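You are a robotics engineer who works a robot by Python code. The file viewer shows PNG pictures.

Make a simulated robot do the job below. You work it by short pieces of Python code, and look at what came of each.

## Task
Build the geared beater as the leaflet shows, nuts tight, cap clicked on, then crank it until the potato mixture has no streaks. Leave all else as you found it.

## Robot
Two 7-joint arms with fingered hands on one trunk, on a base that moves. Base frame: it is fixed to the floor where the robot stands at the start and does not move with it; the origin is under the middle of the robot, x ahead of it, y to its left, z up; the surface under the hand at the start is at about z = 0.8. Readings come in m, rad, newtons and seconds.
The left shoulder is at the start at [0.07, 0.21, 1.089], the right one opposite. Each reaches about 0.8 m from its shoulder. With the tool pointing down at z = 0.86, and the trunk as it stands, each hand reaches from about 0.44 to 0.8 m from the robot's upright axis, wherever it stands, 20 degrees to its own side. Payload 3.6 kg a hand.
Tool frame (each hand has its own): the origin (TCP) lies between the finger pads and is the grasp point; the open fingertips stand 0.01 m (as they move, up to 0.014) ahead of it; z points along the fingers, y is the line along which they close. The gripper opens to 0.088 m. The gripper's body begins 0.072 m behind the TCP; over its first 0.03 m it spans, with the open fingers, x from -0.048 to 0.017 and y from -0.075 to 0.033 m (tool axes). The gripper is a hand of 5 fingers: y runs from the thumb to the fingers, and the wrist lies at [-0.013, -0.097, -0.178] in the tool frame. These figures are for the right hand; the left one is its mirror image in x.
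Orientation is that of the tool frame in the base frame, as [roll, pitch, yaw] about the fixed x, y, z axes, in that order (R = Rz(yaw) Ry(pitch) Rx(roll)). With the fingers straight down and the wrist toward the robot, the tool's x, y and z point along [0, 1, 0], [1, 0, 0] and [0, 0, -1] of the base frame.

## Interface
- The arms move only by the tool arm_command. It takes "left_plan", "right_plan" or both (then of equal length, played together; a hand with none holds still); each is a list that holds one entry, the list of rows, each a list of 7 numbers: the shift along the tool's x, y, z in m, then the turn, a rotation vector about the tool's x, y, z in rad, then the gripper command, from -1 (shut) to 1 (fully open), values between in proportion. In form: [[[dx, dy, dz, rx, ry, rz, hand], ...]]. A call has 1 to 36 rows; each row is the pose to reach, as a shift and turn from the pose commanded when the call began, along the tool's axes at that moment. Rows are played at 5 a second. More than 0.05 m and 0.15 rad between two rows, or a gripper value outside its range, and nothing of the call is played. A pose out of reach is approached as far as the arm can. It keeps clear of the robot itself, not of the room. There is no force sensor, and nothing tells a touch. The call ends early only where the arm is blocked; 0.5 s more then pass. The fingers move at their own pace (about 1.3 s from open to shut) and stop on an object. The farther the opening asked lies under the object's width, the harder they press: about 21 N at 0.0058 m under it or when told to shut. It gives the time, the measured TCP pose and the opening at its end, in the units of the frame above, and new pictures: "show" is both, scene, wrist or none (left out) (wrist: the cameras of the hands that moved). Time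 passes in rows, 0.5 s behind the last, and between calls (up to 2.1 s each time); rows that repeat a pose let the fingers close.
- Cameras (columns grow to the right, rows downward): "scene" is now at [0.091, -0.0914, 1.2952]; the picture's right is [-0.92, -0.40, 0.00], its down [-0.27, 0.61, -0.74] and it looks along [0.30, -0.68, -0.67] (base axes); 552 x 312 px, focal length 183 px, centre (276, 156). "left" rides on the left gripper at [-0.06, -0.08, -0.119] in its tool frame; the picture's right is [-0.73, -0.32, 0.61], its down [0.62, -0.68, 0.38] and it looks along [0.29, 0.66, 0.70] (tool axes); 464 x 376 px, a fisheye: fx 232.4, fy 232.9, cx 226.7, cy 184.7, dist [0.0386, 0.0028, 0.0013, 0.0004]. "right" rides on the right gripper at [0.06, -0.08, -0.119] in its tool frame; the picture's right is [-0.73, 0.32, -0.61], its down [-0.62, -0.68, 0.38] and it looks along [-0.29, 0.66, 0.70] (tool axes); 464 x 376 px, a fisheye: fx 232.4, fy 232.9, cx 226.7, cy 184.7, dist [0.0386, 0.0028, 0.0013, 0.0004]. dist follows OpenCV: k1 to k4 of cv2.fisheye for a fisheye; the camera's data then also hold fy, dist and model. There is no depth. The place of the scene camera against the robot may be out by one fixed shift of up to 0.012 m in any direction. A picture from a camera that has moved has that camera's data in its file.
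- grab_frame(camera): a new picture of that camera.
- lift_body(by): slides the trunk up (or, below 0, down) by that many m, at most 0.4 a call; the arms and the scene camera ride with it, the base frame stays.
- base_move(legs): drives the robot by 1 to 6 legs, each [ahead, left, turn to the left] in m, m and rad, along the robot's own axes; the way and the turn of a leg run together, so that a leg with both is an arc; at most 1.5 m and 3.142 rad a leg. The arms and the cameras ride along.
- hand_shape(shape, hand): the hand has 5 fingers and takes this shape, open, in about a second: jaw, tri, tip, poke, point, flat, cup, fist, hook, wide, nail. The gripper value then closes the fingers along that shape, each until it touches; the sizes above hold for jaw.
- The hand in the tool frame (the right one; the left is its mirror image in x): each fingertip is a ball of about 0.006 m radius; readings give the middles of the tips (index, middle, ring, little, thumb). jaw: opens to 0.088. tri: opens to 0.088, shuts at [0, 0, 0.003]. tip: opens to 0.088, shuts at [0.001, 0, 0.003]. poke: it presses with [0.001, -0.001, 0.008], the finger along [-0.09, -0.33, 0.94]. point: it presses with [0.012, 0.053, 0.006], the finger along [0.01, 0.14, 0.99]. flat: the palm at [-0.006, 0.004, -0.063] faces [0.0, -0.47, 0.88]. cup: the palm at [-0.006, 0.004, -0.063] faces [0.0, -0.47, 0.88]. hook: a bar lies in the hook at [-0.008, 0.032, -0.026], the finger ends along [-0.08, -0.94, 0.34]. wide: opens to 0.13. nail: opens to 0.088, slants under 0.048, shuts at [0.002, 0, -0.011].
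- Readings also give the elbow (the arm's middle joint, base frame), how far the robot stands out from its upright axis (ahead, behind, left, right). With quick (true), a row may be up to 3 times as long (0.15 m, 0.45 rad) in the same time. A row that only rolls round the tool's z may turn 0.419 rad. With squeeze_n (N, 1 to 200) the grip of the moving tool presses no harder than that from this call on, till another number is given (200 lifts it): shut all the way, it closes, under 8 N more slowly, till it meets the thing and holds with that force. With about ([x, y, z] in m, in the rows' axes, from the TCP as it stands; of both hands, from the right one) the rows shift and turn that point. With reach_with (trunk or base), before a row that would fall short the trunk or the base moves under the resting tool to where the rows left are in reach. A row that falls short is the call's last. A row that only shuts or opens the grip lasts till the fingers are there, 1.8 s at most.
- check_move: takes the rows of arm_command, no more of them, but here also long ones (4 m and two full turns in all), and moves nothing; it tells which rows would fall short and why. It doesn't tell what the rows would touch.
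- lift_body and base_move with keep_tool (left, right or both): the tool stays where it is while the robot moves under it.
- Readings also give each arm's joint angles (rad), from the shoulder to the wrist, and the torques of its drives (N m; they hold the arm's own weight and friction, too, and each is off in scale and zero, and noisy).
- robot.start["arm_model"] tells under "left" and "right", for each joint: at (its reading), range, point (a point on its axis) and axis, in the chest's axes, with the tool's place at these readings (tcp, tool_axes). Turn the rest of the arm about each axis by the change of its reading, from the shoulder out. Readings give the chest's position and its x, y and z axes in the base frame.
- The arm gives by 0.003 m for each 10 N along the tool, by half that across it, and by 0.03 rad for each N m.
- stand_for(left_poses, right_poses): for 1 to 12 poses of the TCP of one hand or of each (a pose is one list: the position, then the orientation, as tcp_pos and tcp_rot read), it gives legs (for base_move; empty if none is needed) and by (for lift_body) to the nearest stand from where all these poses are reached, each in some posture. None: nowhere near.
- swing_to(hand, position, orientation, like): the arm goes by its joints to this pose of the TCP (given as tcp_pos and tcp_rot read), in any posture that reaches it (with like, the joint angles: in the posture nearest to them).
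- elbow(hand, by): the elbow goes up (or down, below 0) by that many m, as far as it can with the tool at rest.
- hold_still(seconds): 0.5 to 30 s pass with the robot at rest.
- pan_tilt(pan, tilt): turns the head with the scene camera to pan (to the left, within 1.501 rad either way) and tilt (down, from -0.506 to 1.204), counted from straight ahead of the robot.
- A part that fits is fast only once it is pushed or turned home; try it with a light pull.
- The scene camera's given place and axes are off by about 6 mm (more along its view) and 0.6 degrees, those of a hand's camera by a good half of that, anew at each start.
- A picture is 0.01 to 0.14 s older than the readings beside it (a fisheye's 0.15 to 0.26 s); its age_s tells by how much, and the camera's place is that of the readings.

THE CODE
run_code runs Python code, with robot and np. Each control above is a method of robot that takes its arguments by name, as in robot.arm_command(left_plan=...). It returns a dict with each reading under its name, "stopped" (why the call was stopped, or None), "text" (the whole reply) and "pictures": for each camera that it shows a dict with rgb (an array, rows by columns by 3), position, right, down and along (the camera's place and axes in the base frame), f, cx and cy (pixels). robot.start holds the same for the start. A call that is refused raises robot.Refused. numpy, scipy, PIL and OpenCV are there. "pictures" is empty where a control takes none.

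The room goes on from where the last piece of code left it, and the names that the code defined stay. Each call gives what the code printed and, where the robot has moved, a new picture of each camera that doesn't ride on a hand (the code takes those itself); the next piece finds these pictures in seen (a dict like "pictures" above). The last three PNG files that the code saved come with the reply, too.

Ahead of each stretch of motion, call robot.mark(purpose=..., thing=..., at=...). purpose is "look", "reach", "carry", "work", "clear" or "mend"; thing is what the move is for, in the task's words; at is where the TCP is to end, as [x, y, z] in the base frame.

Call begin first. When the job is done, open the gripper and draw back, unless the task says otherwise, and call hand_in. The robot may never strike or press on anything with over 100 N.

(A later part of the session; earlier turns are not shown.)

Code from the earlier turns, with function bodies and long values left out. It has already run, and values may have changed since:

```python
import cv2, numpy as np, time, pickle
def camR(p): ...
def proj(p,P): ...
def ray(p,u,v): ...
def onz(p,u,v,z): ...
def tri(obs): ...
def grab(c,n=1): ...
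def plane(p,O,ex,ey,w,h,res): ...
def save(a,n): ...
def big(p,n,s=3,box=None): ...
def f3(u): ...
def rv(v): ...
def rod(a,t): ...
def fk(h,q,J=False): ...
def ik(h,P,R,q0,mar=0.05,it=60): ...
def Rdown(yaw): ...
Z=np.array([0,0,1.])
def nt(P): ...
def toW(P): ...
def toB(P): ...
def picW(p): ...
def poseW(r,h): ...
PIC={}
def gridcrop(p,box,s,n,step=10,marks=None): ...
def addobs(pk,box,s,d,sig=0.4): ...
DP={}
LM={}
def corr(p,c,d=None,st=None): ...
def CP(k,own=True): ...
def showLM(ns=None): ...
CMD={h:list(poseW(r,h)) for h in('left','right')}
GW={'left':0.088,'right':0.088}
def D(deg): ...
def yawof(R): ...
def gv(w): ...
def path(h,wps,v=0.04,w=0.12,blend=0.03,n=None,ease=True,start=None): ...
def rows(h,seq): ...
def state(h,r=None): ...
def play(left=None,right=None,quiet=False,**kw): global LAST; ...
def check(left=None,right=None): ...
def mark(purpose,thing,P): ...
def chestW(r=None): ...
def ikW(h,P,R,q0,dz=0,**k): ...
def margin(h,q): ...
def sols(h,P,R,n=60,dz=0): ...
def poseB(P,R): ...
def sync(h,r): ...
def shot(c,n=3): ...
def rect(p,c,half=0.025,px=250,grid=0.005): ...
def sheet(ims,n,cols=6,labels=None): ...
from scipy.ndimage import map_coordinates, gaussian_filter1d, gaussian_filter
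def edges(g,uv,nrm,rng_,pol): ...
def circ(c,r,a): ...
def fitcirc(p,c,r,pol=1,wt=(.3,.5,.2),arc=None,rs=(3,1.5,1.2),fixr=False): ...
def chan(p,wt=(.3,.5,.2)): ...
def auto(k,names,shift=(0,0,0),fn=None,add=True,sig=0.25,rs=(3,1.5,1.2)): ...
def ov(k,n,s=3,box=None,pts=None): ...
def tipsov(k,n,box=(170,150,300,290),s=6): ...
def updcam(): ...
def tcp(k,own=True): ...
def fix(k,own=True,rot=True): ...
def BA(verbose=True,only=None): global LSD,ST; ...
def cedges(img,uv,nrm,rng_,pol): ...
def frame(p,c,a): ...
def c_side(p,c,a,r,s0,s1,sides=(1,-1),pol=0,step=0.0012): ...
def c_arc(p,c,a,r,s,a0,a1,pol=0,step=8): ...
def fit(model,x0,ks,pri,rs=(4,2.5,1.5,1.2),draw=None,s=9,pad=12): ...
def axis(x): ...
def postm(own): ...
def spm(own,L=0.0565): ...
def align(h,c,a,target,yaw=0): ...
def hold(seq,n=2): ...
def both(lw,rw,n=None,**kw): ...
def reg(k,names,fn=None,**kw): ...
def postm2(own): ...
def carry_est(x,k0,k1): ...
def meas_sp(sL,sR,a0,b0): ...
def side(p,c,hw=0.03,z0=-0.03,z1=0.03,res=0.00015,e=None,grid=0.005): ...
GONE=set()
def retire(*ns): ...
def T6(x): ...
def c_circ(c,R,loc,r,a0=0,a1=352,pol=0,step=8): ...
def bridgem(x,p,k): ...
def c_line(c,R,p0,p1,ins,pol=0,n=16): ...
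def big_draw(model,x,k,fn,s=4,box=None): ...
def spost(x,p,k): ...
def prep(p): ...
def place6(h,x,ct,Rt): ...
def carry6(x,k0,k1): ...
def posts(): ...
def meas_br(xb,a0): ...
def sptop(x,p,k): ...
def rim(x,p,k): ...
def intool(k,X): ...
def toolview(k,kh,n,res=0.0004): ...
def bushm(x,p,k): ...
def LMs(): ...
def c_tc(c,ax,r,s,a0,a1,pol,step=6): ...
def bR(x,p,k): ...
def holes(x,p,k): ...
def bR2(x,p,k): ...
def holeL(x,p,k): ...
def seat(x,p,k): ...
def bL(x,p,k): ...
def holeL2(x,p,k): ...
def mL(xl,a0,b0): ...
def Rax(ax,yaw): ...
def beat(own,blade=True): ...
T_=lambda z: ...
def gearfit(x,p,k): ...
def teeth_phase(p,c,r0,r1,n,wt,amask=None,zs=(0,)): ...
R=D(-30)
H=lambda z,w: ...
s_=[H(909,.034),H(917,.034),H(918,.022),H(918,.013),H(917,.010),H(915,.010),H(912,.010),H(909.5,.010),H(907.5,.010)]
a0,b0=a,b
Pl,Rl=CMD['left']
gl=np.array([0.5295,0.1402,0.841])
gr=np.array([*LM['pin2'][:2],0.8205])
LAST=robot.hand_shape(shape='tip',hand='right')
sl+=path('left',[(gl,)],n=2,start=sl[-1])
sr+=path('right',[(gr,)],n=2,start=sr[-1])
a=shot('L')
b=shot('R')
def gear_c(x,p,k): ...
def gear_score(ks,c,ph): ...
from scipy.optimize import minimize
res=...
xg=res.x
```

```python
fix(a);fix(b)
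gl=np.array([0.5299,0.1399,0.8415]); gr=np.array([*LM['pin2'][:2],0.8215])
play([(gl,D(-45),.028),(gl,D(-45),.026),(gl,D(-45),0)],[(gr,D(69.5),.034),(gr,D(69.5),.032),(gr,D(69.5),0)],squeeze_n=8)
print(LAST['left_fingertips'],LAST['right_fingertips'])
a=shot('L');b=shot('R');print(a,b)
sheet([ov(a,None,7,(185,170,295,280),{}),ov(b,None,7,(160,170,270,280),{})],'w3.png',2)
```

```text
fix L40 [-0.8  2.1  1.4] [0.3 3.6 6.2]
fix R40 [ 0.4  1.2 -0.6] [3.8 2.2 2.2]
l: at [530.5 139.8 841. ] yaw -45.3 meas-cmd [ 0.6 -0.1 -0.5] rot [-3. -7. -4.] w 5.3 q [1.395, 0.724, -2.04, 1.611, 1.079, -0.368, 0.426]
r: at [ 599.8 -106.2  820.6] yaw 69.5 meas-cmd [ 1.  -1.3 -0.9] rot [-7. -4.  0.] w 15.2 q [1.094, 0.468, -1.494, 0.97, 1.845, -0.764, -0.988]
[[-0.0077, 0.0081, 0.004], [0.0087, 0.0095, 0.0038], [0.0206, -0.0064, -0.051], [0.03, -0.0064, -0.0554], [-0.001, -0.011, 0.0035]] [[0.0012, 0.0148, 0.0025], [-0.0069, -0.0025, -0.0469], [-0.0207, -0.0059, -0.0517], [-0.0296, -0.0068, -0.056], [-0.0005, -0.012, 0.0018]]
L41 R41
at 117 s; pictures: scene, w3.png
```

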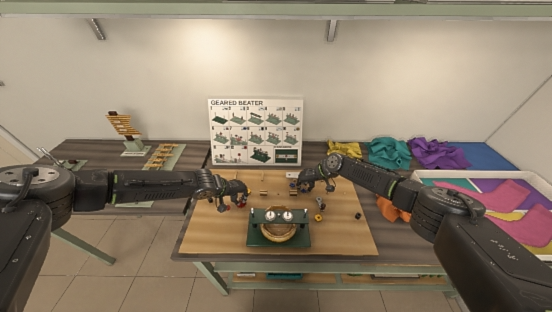

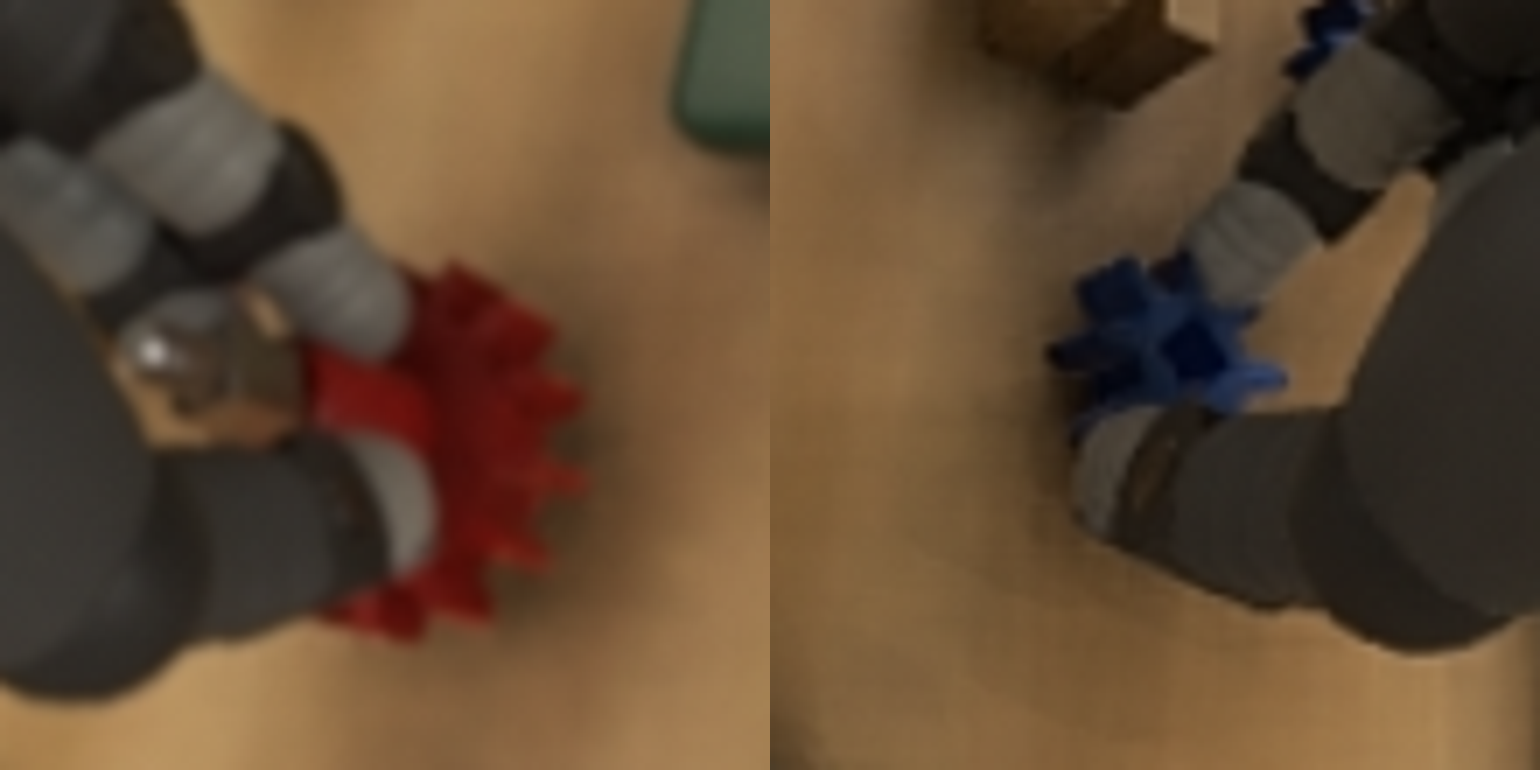

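```python
retire('gear','pin2'); Pl,Rl=CMD['left'];Pr,Rr=CMD['right']
cp=(LM['bsL']+LM['bsR'])/2; tl=np.array([cp[0]+0.001,cp[1],0.946]); mark('carry','red gear',tl)
sl=path('left',[(Pl+[0,0,0.024],)],v=0.009,ease=False); sr=path('right',[(Pr+[0,0,0.024],)],v=0.009,ease=False)
sl+=path('left',[(Pl+[-0.003,-0.01,0.1],D(-40)),([0.49,0.02,0.958],D(-25)),(tl,D(-21))],v=0.028,start=sl[-1])
sr+=path('right',[(Pr+[-0.01,-0.005,0.09],),([0.487,-0.122,0.945],D(72))],v=0.025,start=sr[-1])
play(hold(sl,3),sr)
a=shot('L');b=shot('R');print(a,b,LAST['left_fingertips'],LAST['right_fingertips']); ov(a,'x11.png',pts=LMs());ov(b,'x12.png',pts=LMs())
```

```text
l: at [443.   -2.4 945.7] yaw -21.4 meas-cmd [ 0.1 -1.6 -0.3] rot [ 5. -6. -7.] w 4.2 q [1.431, 0.464, -1.833, 2.084, 0.632, -1.232, 1.471]
r: at [ 486.1 -122.4  944.6] yaw 72.0 meas-cmd [-0.9 -0.4 -0.4] rot [-4. -6. -0.] w 16.8 q [1.332, 0.916, -1.632, 1.829, 1.618, -0.763, -0.44]
L42 R42 [[-0.0082, 0.0068, 0.0026], [0.0077, 0.0076, 0.004], [0.0222, -0.0046, -0.0553], [0.031, -0.0055, -0.0593], [-0.0008, -0.0117, 0.0025]] [[-0.0001, 0.0144, 0.0031], [-0.0073, -0.0018, -0.0486], [-0.0208, -0.0038, -0.0551], [-0.0311, -0.0048, -0.0591], [0.0009, -0.0136, 0.0016]]
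at 121 s; pictures: scene, x11.png, x12.png
```

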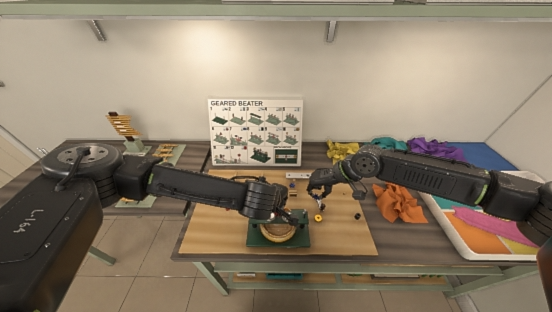

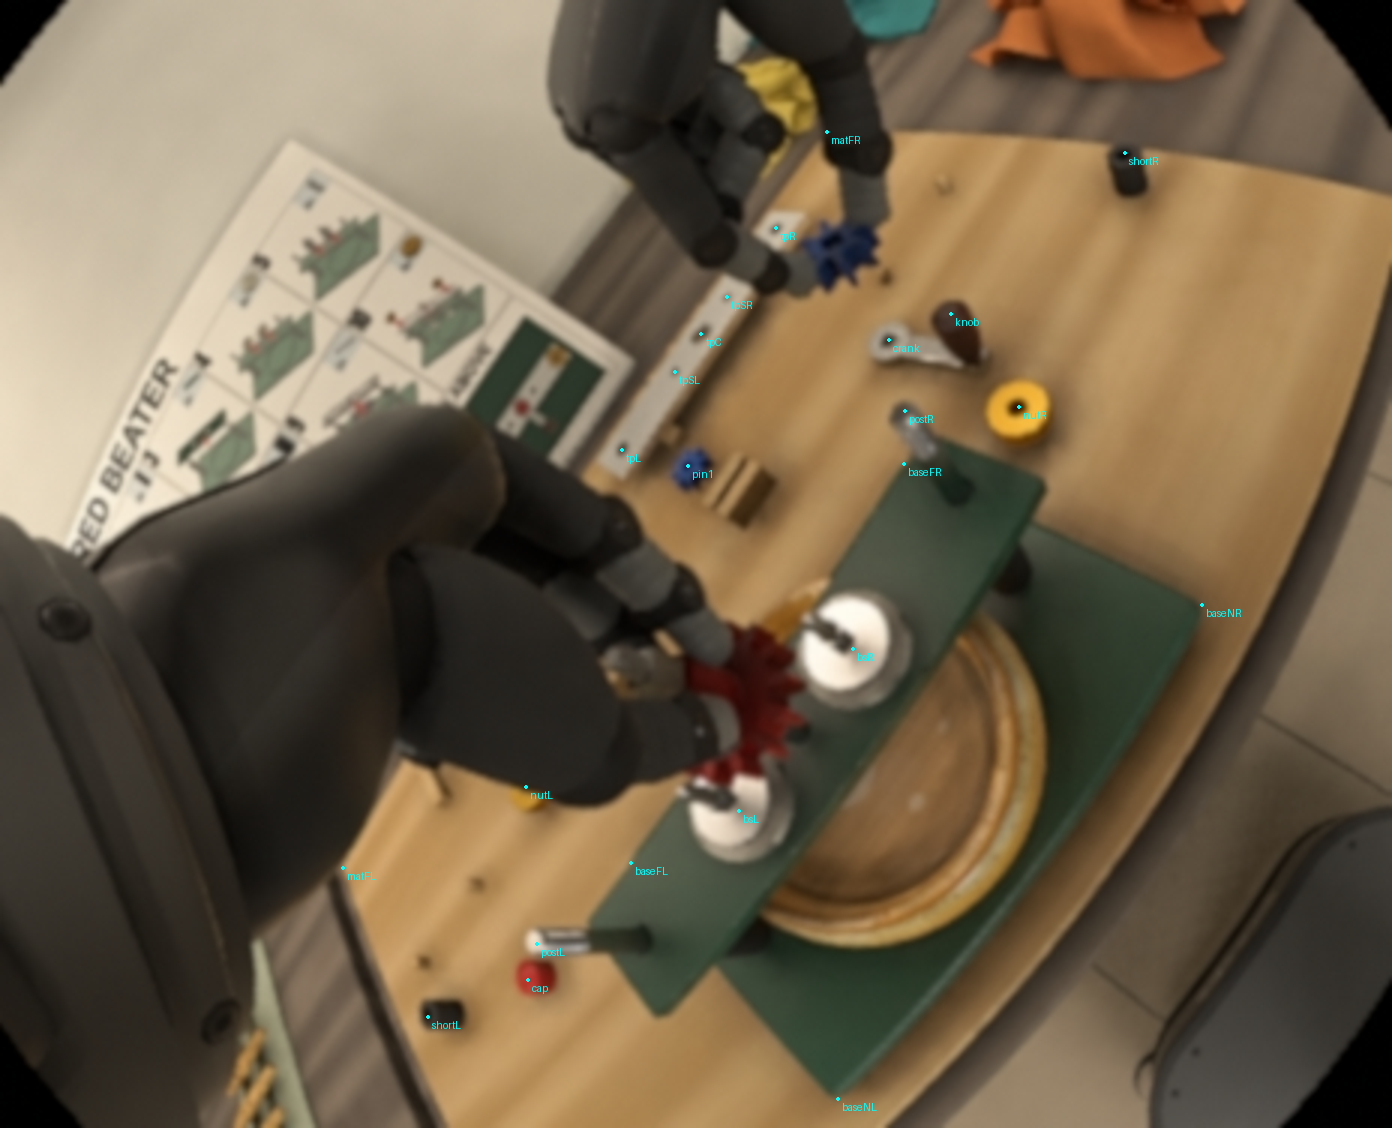

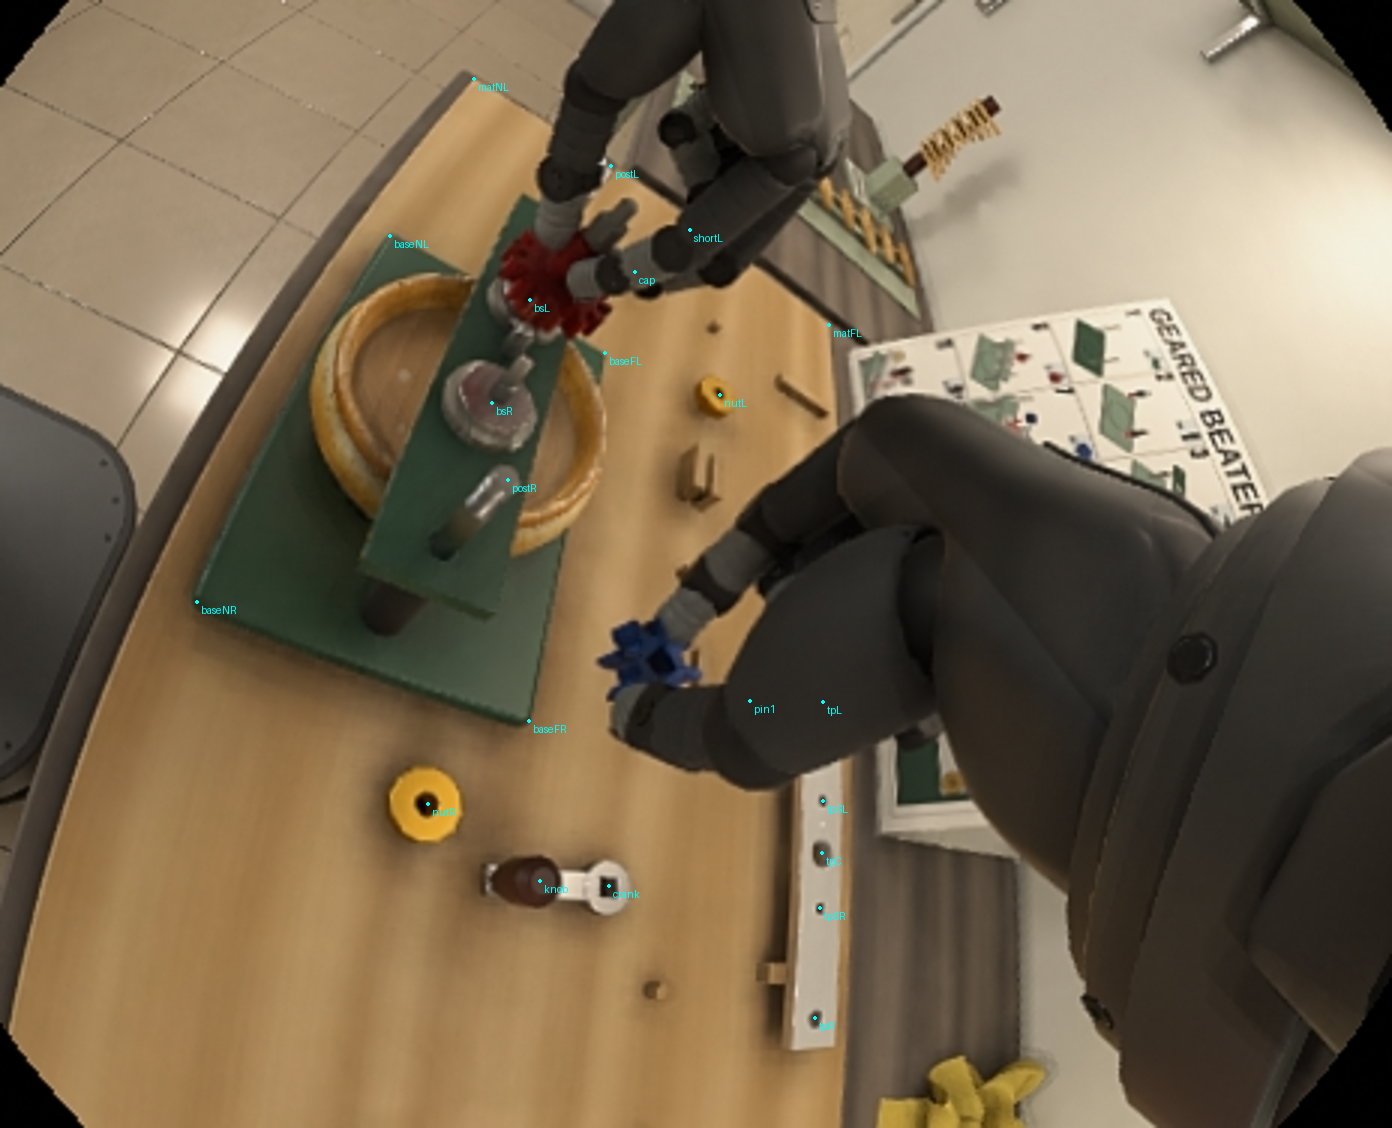

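```python
reg(a,['tpR','tpC','tpL','crank','pin1','shortL','nutR']); reg(b,['nutR','nutL','crank','tpSL','tpC','tpSR','tpR'])
sheet([gridcrop(PIC[a],(195,190,310,295),8,None),gridcrop(PIC[b],(140,55,230,160),8,None)],'s1.png')
cc=np.array([cp[0],cp[1],0.92])
sheet([side(CP(b),cc,0.025,-0.04,0.055,0.00014),side(CP(a),cc,0.025,-0.04,0.055,0.00014),rect(CP(a),[*LM['bsL'][:2],.898],.016,400),rect(CP(a),[*LM['bsR'][:2],.898],.016,400),rect(CP(b),[*LM['bsR'][:2],.898],.016,400)],'s2.png',4)
```

```text
reg L42 7 [-0.8 -0.3  0.5 -0.8  0.4  1.2] rms 0.06 []
reg R42 6 [ 0.8  0.5 -0.9 -0.2 -0.1  0.1] rms 0.08 []
at 121 s; pictures: s1.png, s2.png
```

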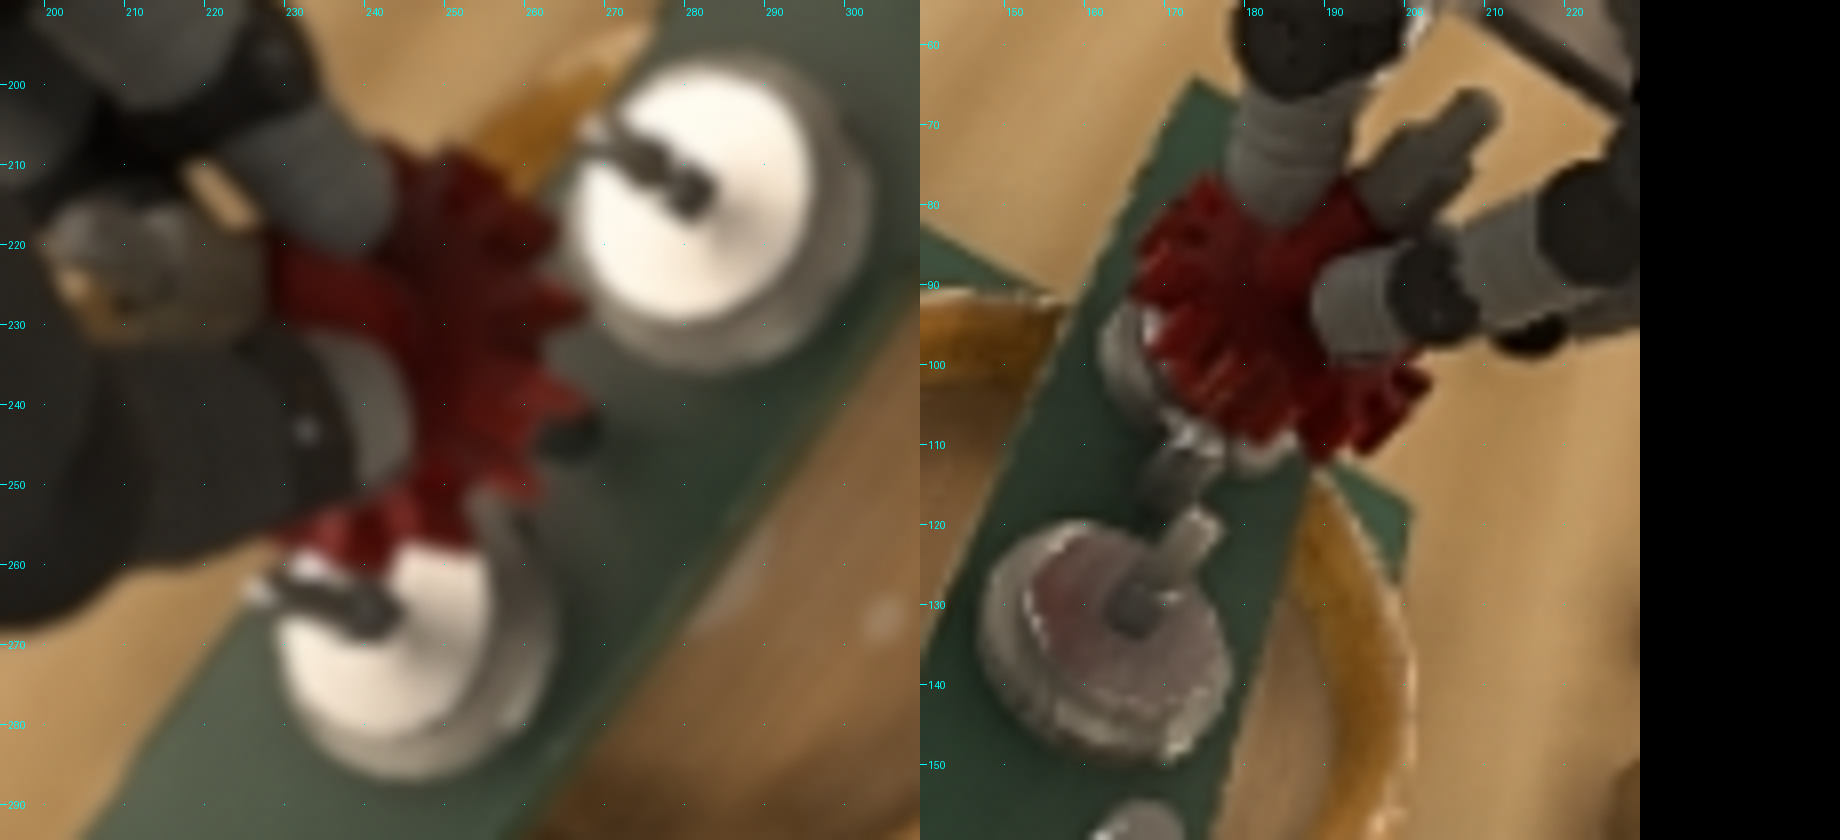

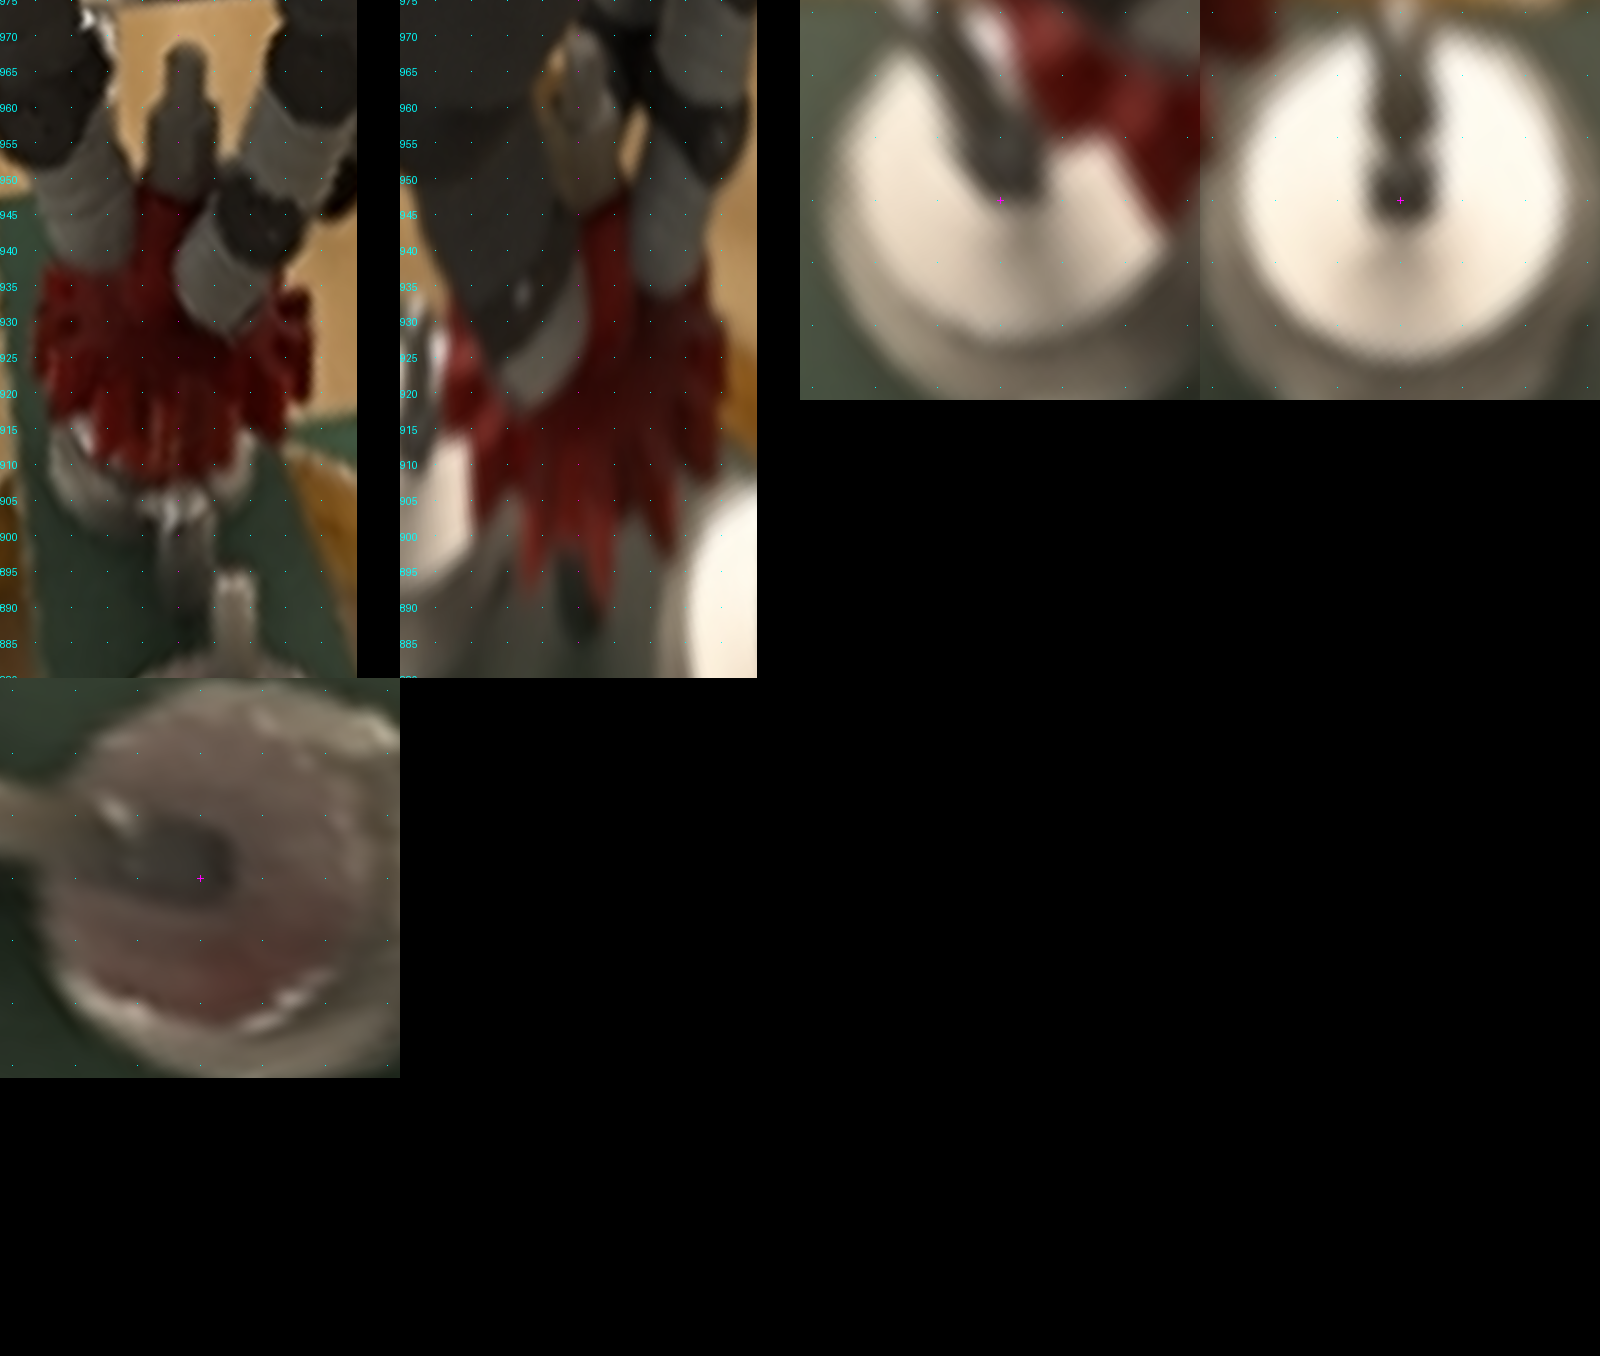

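```python
fix(a); pinC=np.array([cp[0]+0.0008,cp[1],0.905]); gb=np.array([cp[0]-0.00136,cp[1]-0.0011,0.916]); gax=np.array([.043,.002,1])
t1=align('left',gb,gax,[pinC[0],pinC[1],0.908],yaw=2.4); mark('carry','red gear',t1[0])
play(left=hold(path('left',[t1],n=3),3))
def look(LNs=('tpR','tpC','tpL','crank','pin1','shortL','nutR'),RNs=('nutR','nutL','crank','tpSL','tpC','tpSR','tpR'),keep=''):
    global a,b
    a0,b0=a,b; a=shot('L');b=shot('R')
    if 'L' in keep and a0 in DP: DP[a]=DP[a0].copy()
    if 'R' in keep and b0 in DP: DP[b]=DP[b0].copy()
    reg(a,[n for n in LNs if n not in GONE]); reg(b,[n for n in RNs if n not in GONE]); return a0,b0
look(keep='R')
sheet([side(CP(b),pinC,0.025,-0.03,0.065,0.00012),side(CP(a),pinC,0.025,-0.03,0.065,0.00012)],'s3.png',4)
```

```text
fix L42 [-0.7 -1.1 -1. ] [ 4.8 -5.1 -6.6]
l: at [443.8  -1.2 937.8] yaw -18.8 meas-cmd [ 0.7 -0.2  0.8] rot [-3. -2.  3.] w 3.8 q [1.415, 0.449, -1.859, 2.091, 0.55, -1.276, 1.546]
reg L43 7 [-0.3 -0.  -1.4  0.5  1.  -0.7] rms 0.14 []
reg R43 7 [ 0.7  0.5 -0.9 -0.1 -0.1  0.1] rms 0.07 []
at 123 s; pictures: scene, s3.png
```

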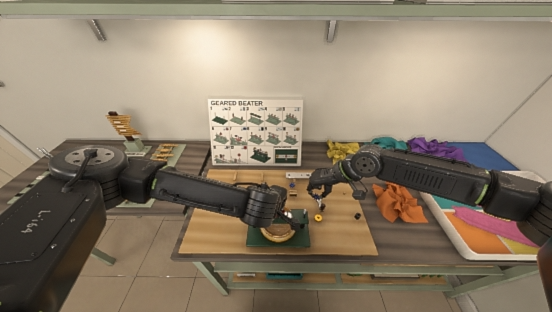

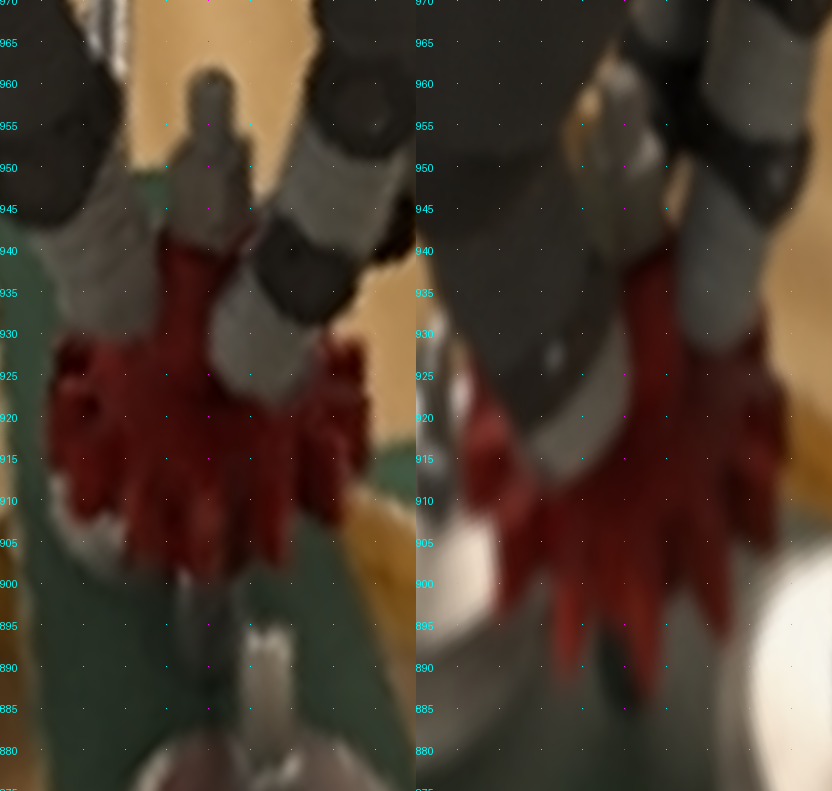

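```python
fix(a); P,R=CMD['left']
s_=[(P+[-0.0001,0.0001,-z*1e-3],R,0) for z in(1.5,3.5,6,9,12.5,15.5,17.5)]
mark('work','red gear',s_[-1][0]); r_=play(left=hold(s_,2)); print(r_['left_joint torques'])
look(keep='R'); print(tcp(a)[0])
sheet([side(CP(b),pinC,0.035,-0.03,0.065,0.00012),side(CP(a),pinC,0.035,-0.03,0.065,0.00012)],'s4.png',4)
```

```text
fix L43 [ 0.5 -0.  -0. ] [-1.5 -2.   2.1]
l: at [443.7   0.3 920.3] yaw -19.0 meas-cmd [0.2 1.1 0.8] rot [-1.  1. -1.] w 4.6 q [1.379, 0.449, -1.876, 2.065, 0.503, -1.255, 1.55]
[11.17, 1.43, 4.71, 1.52, -0.34, -0.12, 0.01]
reg L44 6 [-0.  -0.3 -0.4 -0.1  1.3 -0.5] rms 0.15 []
reg R44 6 [ 0.8  0.6 -0.9 -0.1 -0.1  0.1] rms 0.08 []
[0.4438 0.0013 0.9205]
at 125 s; pictures: scene, s4.png
```

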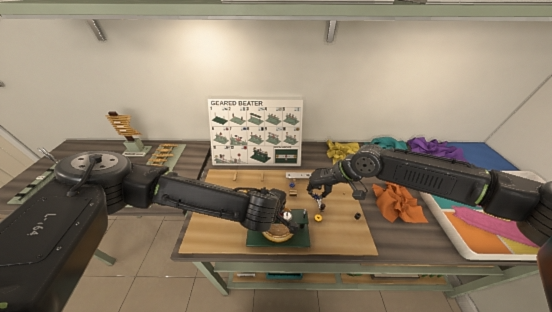

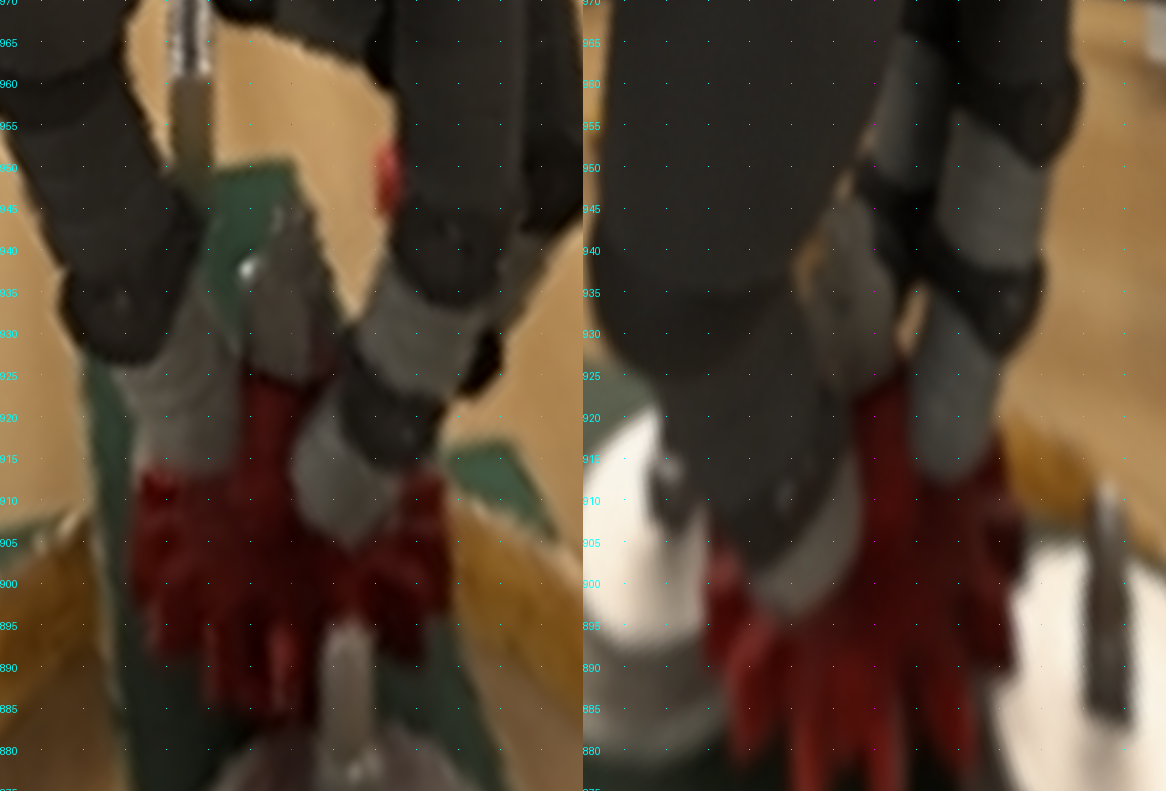

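```python
fix(a);fix(b); Pl,Rl=CMD['left'];Pr,Rr=CMD['right']
mark('clear','red gear',Pl+[0,0,0.05]); play(left=[(Pl+[-0.0005,-0.001,0],Rl,0.026)],quiet=True)
tr=np.array([*LM['bsR'][:2],0.939]); mark('carry','pinion (right)',tr)
sl=path('left',[(Pl+[0,0,0.055],D(-24),.028),([0.487,0.112,0.955],D(-70),0.03)],v=0.025,blend=0.018)
sr=[(Pr,Rr,0)]*4+path('right',[([0.47,-0.05,0.952],D(35)),(tr,D(22.5))],v=0.02,blend=0.02)
play(sl,hold(sr,3))
look(LNs=('nutL','tpR','crank','tpC','tpSR','tpSL','tpL'),RNs=('nutR','nutL','tpR','tpSR','crank','shortL'))
ov(a,'x13.png',pts=LMs());ov(b,'x14.png',pts=LMs())
```

```text
fix L44 [0.3 2.2 1. ] [-1.4  0.9 -1.8]
fix R44 [-0.1  0.3  0.2] [-5.5 -4.5 -0.4]
l: at [487.7 109.  955. ] yaw -69.7 meas-cmd [ 0.7 -3.   0. ] rot [2. 5. 5.] w 27.0 q [1.632, 0.799, -2.0, 1.822, 1.744, -0.565, -0.356]
r: at [441.2 -29.4 939.6] yaw 22.6 meas-cmd [-0.8 -0.7  0.6] rot [-0.  4.  3.] w 0.0 q [1.182, 0.649, -1.593, 2.154, 0.564, -1.276, 1.236]
reg L45 3 [ 0.3 -0.3 -0.8  0.6  0.1  0.2] rms 0.08 []
reg R45 5 [ 0.7 -0.8  0.6 -0.2 -0.7  0.1] rms 0.10 []
at 130 s; pictures: scene, x13.png, x14.png
```

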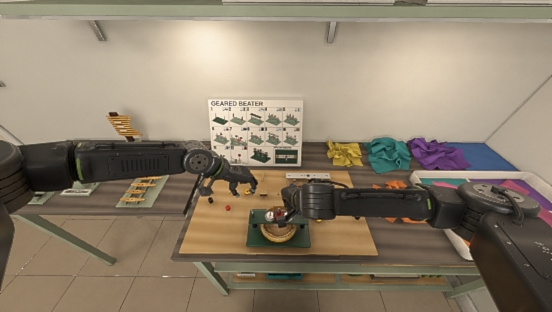

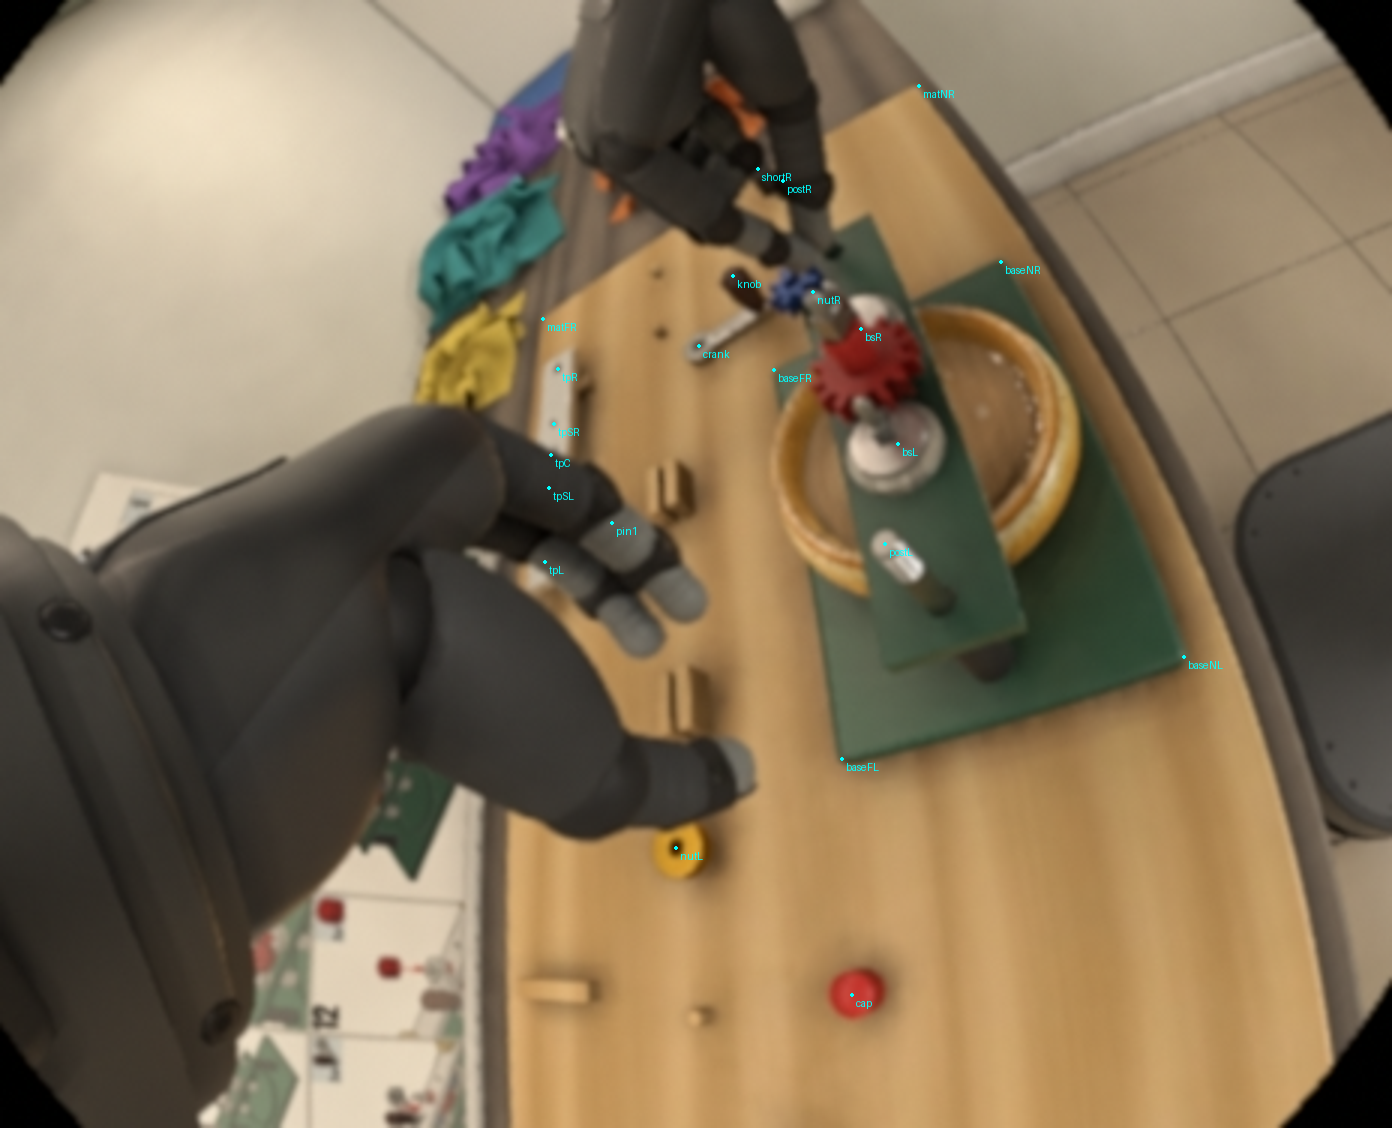

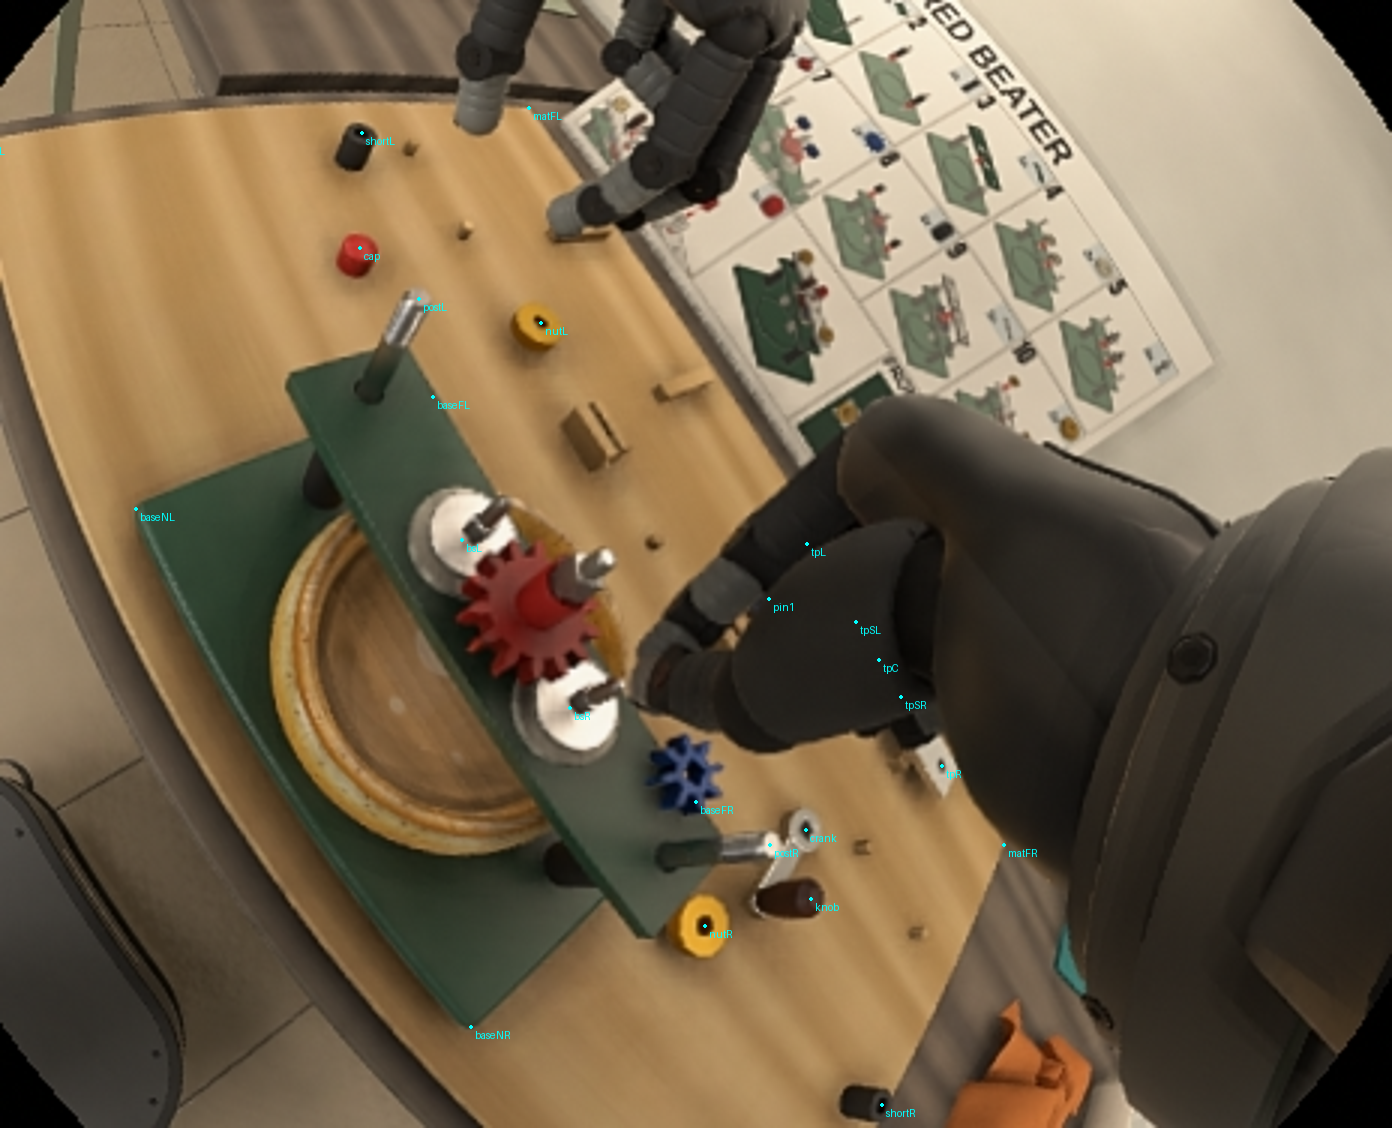

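```python
c0,e=tri([(CP(a),f3(792),f3(283)),(CP(b),f3(695),f3(771))]); print(c0,e)
c1,r1,e1,n1=fitcirc(CP(b),onz(CP(b),f3(695),f3(771),0.900),0.0035,1); print(c1,r1,e1,n1)
print(teeth_phase(CP(b),c1,.0075,.0095,8,(-.3,0,1)))
sheet([rect(CP(b),c1,0.022,440),rect(CP(a),c1,0.022,440),rect(CP(b),[pinC[0],pinC[1],.908],0.025,440),rect(CP(a),[pinC[0],pinC[1],.908],0.025,440),rect(CP(b),[*LM['bsL'][:2],.898],.016,440),rect(CP(b),[*LM['bsR'][:2],.898],.016,440),rect(CP(a),[*LM['bsL'][:2],.898],.016,440),side(CP(a),c1,.025,-.025,.025,.00012)],'s5.png',4)
sheet([gridcrop(PIC['L42'],(240,45,310,115),10,None),gridcrop(PIC['L44'],(240,15,330,105),8,None)],'s6.png')
```

```text
[ 0.462  -0.0664  0.8991] [array([-0.2, -0.1]), array([-0.3,  0.1])]
[ 0.4613 -0.0664  0.9   ] 0.0034374002546626015 0.2772860079469742 47
(np.float64(11.13), np.float64(17.6), 0)
at 130 s; pictures: s5.png, s6.png
```

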